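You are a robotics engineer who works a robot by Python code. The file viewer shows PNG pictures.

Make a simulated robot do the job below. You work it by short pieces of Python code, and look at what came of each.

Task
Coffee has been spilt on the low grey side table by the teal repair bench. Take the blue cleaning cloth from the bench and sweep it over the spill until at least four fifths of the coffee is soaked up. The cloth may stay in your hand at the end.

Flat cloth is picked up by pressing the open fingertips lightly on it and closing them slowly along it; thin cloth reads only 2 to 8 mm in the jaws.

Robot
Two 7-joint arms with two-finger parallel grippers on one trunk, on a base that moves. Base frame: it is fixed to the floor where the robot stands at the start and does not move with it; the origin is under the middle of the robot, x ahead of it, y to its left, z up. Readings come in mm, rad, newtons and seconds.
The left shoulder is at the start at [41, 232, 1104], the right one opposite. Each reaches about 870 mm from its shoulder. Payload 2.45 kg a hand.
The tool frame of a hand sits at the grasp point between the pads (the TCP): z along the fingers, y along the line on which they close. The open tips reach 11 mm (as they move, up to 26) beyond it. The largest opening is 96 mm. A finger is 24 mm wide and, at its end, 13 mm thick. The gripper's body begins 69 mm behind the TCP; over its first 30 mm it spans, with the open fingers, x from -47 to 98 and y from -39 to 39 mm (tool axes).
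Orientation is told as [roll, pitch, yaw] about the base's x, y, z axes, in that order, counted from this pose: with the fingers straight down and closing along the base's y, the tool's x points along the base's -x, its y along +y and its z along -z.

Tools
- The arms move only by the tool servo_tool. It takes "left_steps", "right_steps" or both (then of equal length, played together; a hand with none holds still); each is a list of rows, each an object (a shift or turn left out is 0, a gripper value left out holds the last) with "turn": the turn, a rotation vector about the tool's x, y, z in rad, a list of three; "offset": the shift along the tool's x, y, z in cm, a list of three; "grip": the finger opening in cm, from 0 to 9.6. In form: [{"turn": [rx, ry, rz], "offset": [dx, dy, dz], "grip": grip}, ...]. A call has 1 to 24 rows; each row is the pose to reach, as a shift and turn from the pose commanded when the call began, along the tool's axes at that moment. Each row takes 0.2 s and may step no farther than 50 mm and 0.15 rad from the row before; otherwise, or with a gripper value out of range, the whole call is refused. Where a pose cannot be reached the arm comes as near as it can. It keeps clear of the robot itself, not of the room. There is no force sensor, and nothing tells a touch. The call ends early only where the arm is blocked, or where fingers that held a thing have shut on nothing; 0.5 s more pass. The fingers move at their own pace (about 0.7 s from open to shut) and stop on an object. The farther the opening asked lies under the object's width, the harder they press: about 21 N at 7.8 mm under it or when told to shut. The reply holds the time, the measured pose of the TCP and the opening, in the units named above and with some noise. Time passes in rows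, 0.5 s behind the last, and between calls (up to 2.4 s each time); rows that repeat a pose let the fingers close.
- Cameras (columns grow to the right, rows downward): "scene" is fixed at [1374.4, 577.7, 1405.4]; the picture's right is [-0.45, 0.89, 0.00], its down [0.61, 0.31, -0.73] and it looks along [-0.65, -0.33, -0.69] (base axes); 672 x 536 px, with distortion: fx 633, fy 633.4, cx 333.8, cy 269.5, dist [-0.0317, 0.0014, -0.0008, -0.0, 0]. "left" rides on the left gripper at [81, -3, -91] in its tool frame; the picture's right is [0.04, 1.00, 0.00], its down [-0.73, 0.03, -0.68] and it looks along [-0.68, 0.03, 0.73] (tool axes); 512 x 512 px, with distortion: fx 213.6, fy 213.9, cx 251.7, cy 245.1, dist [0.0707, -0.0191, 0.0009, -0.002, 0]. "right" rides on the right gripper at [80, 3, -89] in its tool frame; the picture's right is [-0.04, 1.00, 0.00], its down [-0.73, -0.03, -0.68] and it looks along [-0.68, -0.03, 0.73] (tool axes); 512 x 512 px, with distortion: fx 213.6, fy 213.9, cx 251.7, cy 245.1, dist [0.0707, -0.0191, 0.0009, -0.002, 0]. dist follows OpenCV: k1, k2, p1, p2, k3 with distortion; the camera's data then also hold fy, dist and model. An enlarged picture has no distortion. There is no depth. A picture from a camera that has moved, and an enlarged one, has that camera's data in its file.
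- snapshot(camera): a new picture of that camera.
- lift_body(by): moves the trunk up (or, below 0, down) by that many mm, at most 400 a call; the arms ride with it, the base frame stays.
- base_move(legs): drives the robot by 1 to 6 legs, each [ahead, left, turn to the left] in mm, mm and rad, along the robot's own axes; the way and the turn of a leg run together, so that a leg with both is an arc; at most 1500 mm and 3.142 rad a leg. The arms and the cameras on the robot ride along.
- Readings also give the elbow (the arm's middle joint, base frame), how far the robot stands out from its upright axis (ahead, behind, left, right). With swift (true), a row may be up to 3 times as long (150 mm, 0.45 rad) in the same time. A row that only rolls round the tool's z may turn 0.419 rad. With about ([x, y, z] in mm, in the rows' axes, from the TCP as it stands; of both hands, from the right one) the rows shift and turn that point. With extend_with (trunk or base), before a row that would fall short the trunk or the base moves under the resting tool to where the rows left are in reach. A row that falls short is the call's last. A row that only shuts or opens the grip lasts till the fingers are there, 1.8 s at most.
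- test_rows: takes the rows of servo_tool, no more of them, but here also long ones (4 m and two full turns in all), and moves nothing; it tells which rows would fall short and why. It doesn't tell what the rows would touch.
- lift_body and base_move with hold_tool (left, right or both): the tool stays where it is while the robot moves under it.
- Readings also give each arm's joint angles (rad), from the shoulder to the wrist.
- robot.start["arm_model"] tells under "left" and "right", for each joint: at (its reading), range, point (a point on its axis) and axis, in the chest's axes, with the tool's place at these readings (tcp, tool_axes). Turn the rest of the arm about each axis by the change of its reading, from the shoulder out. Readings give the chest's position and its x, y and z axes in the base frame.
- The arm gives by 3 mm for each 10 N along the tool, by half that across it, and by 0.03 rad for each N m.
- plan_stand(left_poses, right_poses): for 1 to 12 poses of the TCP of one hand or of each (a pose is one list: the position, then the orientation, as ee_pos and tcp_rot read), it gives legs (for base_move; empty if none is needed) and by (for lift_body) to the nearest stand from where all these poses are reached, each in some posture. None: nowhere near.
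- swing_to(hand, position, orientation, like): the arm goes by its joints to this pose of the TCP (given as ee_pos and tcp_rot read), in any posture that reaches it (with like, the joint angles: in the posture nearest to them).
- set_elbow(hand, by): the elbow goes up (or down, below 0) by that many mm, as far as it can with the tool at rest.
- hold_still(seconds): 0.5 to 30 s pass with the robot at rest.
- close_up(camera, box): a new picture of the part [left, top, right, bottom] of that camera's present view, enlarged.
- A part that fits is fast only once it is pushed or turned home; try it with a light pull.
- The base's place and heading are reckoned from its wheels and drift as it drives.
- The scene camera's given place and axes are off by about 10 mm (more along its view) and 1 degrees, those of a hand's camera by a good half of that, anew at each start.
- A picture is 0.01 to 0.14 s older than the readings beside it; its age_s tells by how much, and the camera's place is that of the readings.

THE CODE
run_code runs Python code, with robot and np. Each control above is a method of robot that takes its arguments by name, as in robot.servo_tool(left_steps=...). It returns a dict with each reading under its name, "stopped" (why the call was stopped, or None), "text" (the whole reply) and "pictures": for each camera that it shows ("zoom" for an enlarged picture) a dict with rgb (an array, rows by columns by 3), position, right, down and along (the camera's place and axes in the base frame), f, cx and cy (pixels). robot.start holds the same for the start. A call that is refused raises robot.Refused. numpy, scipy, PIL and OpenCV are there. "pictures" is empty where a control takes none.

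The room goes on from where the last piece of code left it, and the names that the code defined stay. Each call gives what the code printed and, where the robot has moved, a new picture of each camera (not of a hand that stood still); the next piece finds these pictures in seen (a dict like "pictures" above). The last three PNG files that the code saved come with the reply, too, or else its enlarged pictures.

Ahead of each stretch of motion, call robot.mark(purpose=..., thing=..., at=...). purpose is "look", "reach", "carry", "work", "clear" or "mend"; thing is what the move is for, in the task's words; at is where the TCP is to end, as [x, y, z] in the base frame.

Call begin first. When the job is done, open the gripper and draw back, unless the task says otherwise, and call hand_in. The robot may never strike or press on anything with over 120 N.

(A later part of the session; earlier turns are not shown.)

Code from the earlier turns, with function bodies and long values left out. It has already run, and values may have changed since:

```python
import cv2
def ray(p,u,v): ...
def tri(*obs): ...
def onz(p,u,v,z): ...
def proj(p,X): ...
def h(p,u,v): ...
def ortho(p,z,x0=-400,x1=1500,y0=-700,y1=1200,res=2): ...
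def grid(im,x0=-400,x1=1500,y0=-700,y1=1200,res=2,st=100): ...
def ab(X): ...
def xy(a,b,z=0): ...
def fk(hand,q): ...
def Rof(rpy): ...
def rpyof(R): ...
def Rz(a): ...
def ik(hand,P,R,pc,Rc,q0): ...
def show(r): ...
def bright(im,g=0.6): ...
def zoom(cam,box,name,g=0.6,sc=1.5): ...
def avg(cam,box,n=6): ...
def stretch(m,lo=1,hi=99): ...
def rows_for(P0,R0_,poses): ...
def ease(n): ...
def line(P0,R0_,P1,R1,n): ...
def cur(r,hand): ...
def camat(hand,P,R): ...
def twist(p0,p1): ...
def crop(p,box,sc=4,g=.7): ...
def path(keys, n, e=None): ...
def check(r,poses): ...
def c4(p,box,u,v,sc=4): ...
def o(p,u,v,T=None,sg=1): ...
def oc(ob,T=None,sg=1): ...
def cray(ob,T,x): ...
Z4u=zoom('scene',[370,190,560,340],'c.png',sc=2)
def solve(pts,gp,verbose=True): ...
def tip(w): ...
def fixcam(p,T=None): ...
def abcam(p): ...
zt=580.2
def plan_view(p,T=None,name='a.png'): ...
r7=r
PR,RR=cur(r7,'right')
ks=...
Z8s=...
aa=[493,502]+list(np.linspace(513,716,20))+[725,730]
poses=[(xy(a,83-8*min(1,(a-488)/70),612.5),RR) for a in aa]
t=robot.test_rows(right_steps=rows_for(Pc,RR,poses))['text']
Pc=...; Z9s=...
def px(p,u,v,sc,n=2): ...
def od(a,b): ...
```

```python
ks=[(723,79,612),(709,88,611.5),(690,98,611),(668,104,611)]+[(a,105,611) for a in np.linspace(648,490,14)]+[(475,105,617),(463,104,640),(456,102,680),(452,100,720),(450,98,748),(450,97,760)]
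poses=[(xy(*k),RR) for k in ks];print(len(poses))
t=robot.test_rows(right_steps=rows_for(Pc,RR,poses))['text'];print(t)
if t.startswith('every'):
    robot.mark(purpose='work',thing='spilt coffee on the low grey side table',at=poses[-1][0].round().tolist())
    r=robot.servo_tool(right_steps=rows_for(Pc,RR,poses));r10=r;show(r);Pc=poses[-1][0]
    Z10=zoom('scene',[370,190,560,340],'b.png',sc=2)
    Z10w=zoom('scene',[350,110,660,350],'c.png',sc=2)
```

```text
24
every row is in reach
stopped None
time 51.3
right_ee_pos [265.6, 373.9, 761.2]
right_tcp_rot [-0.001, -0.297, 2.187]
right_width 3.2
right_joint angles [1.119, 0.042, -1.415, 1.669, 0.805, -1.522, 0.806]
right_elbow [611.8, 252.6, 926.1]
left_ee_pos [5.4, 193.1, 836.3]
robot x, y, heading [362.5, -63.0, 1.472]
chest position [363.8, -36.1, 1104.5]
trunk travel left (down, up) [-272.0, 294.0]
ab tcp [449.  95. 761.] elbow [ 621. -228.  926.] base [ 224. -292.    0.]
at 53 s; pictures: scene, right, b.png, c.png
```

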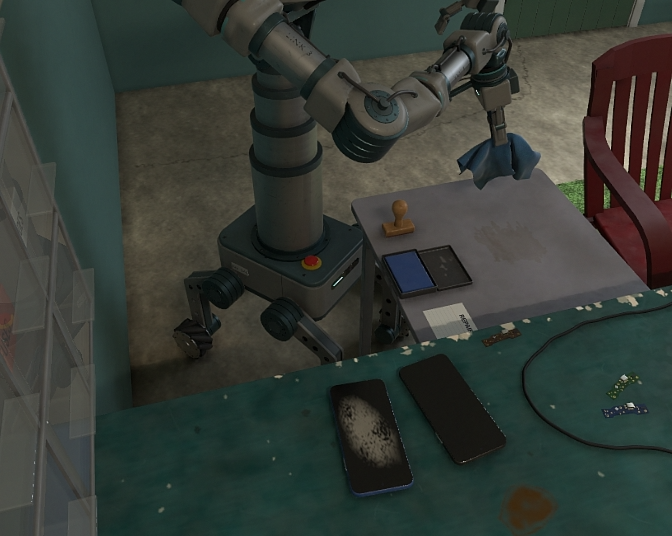

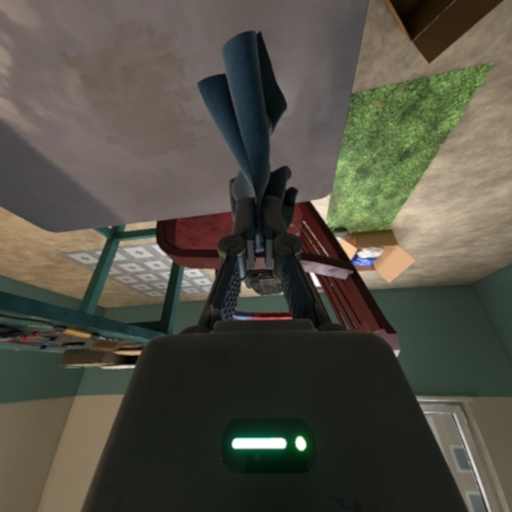

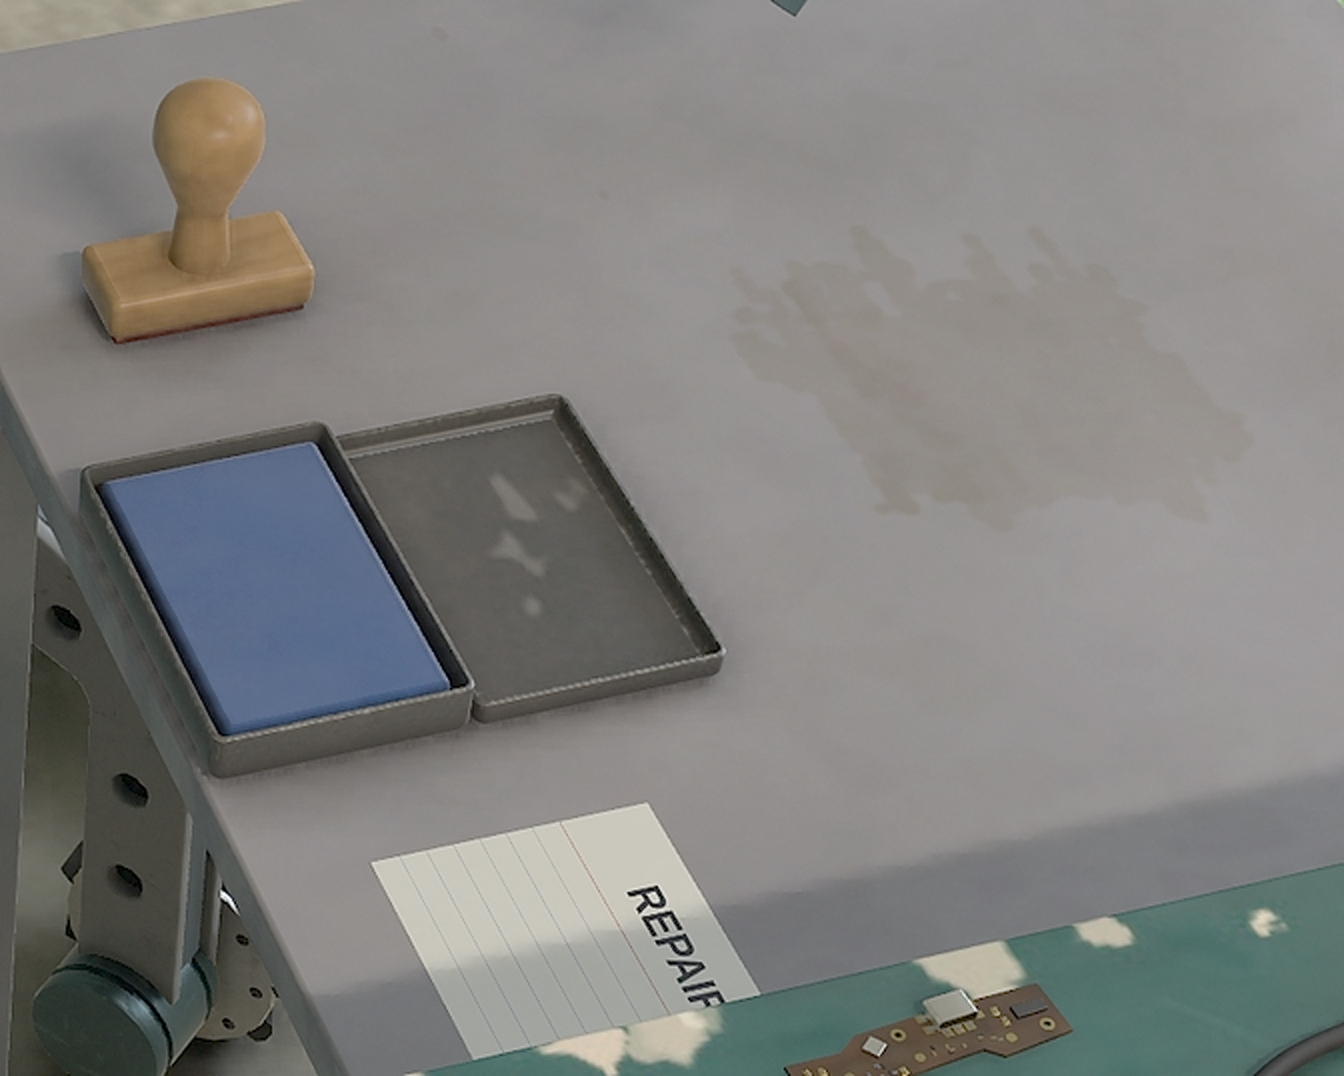

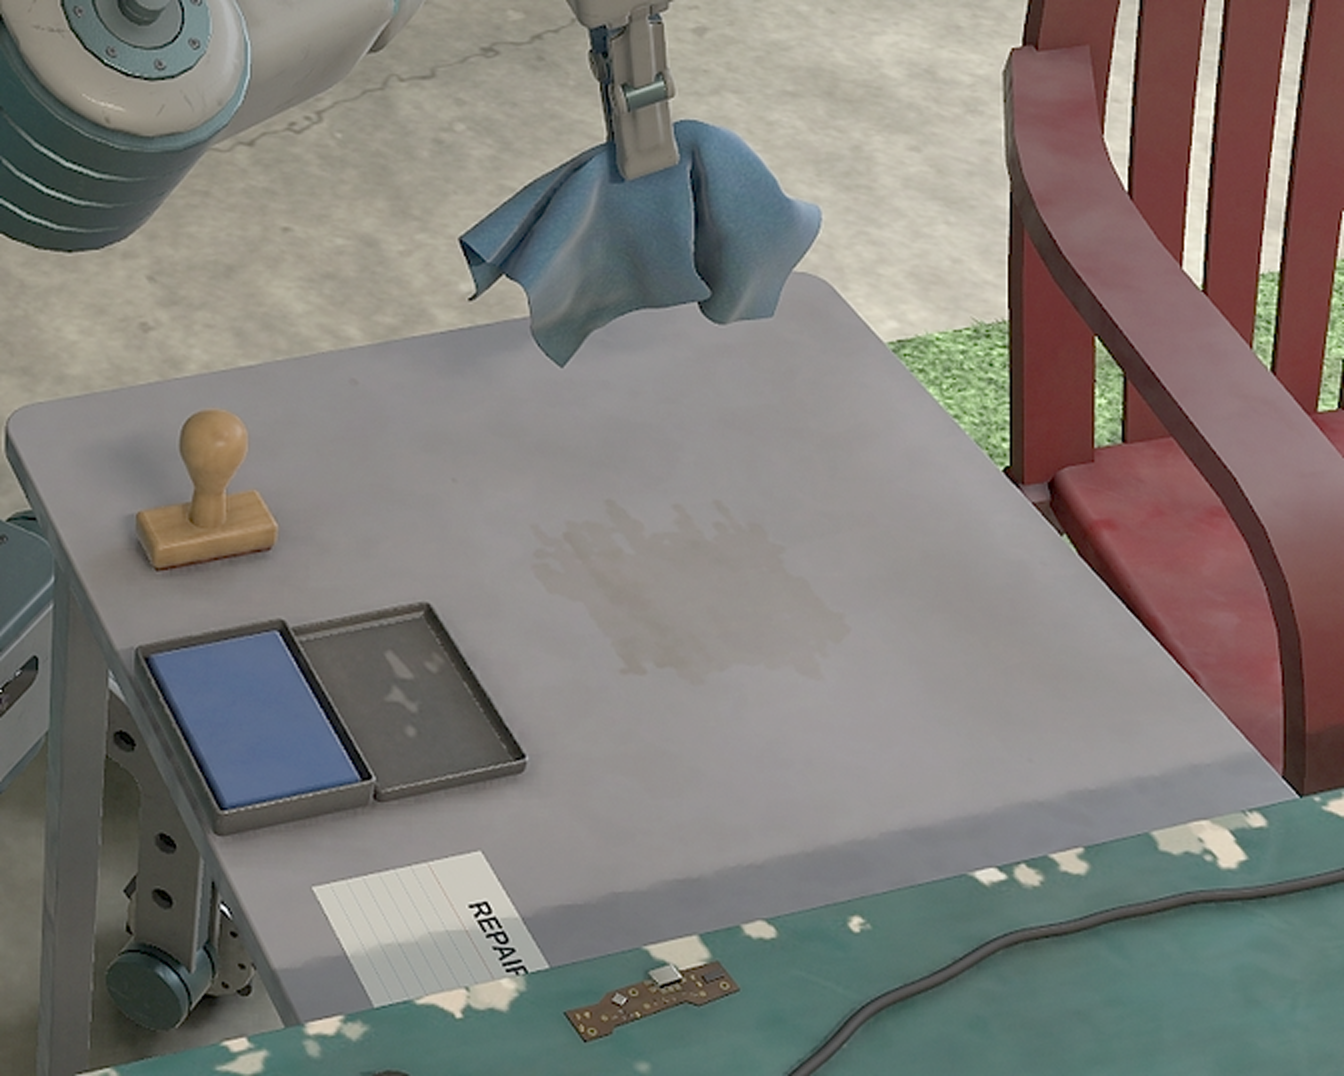

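```python
def tint(p):
    m=cv2.GaussianBlur(p['rgb'].astype('f4'),(0,0),1.5)
    t=np.log(m[...,0]/np.maximum(m[...,2],1))[95:280,350:640]
    bg=np.median(np.r_[t[:10].ravel(),t[-10:].ravel(),t[:,:10].ravel(),t[:,-10:].ravel()])
    return (t-bg).sum()
print(tint(Z4u),tint(Z10),tint(Z10)/tint(Z4u))
```

```text
15372.264 1461.7034 0.09508706
at 53 s; pictures: none, as the robot has not moved
```

Request:
hand_in()

```text
Handed in.
```

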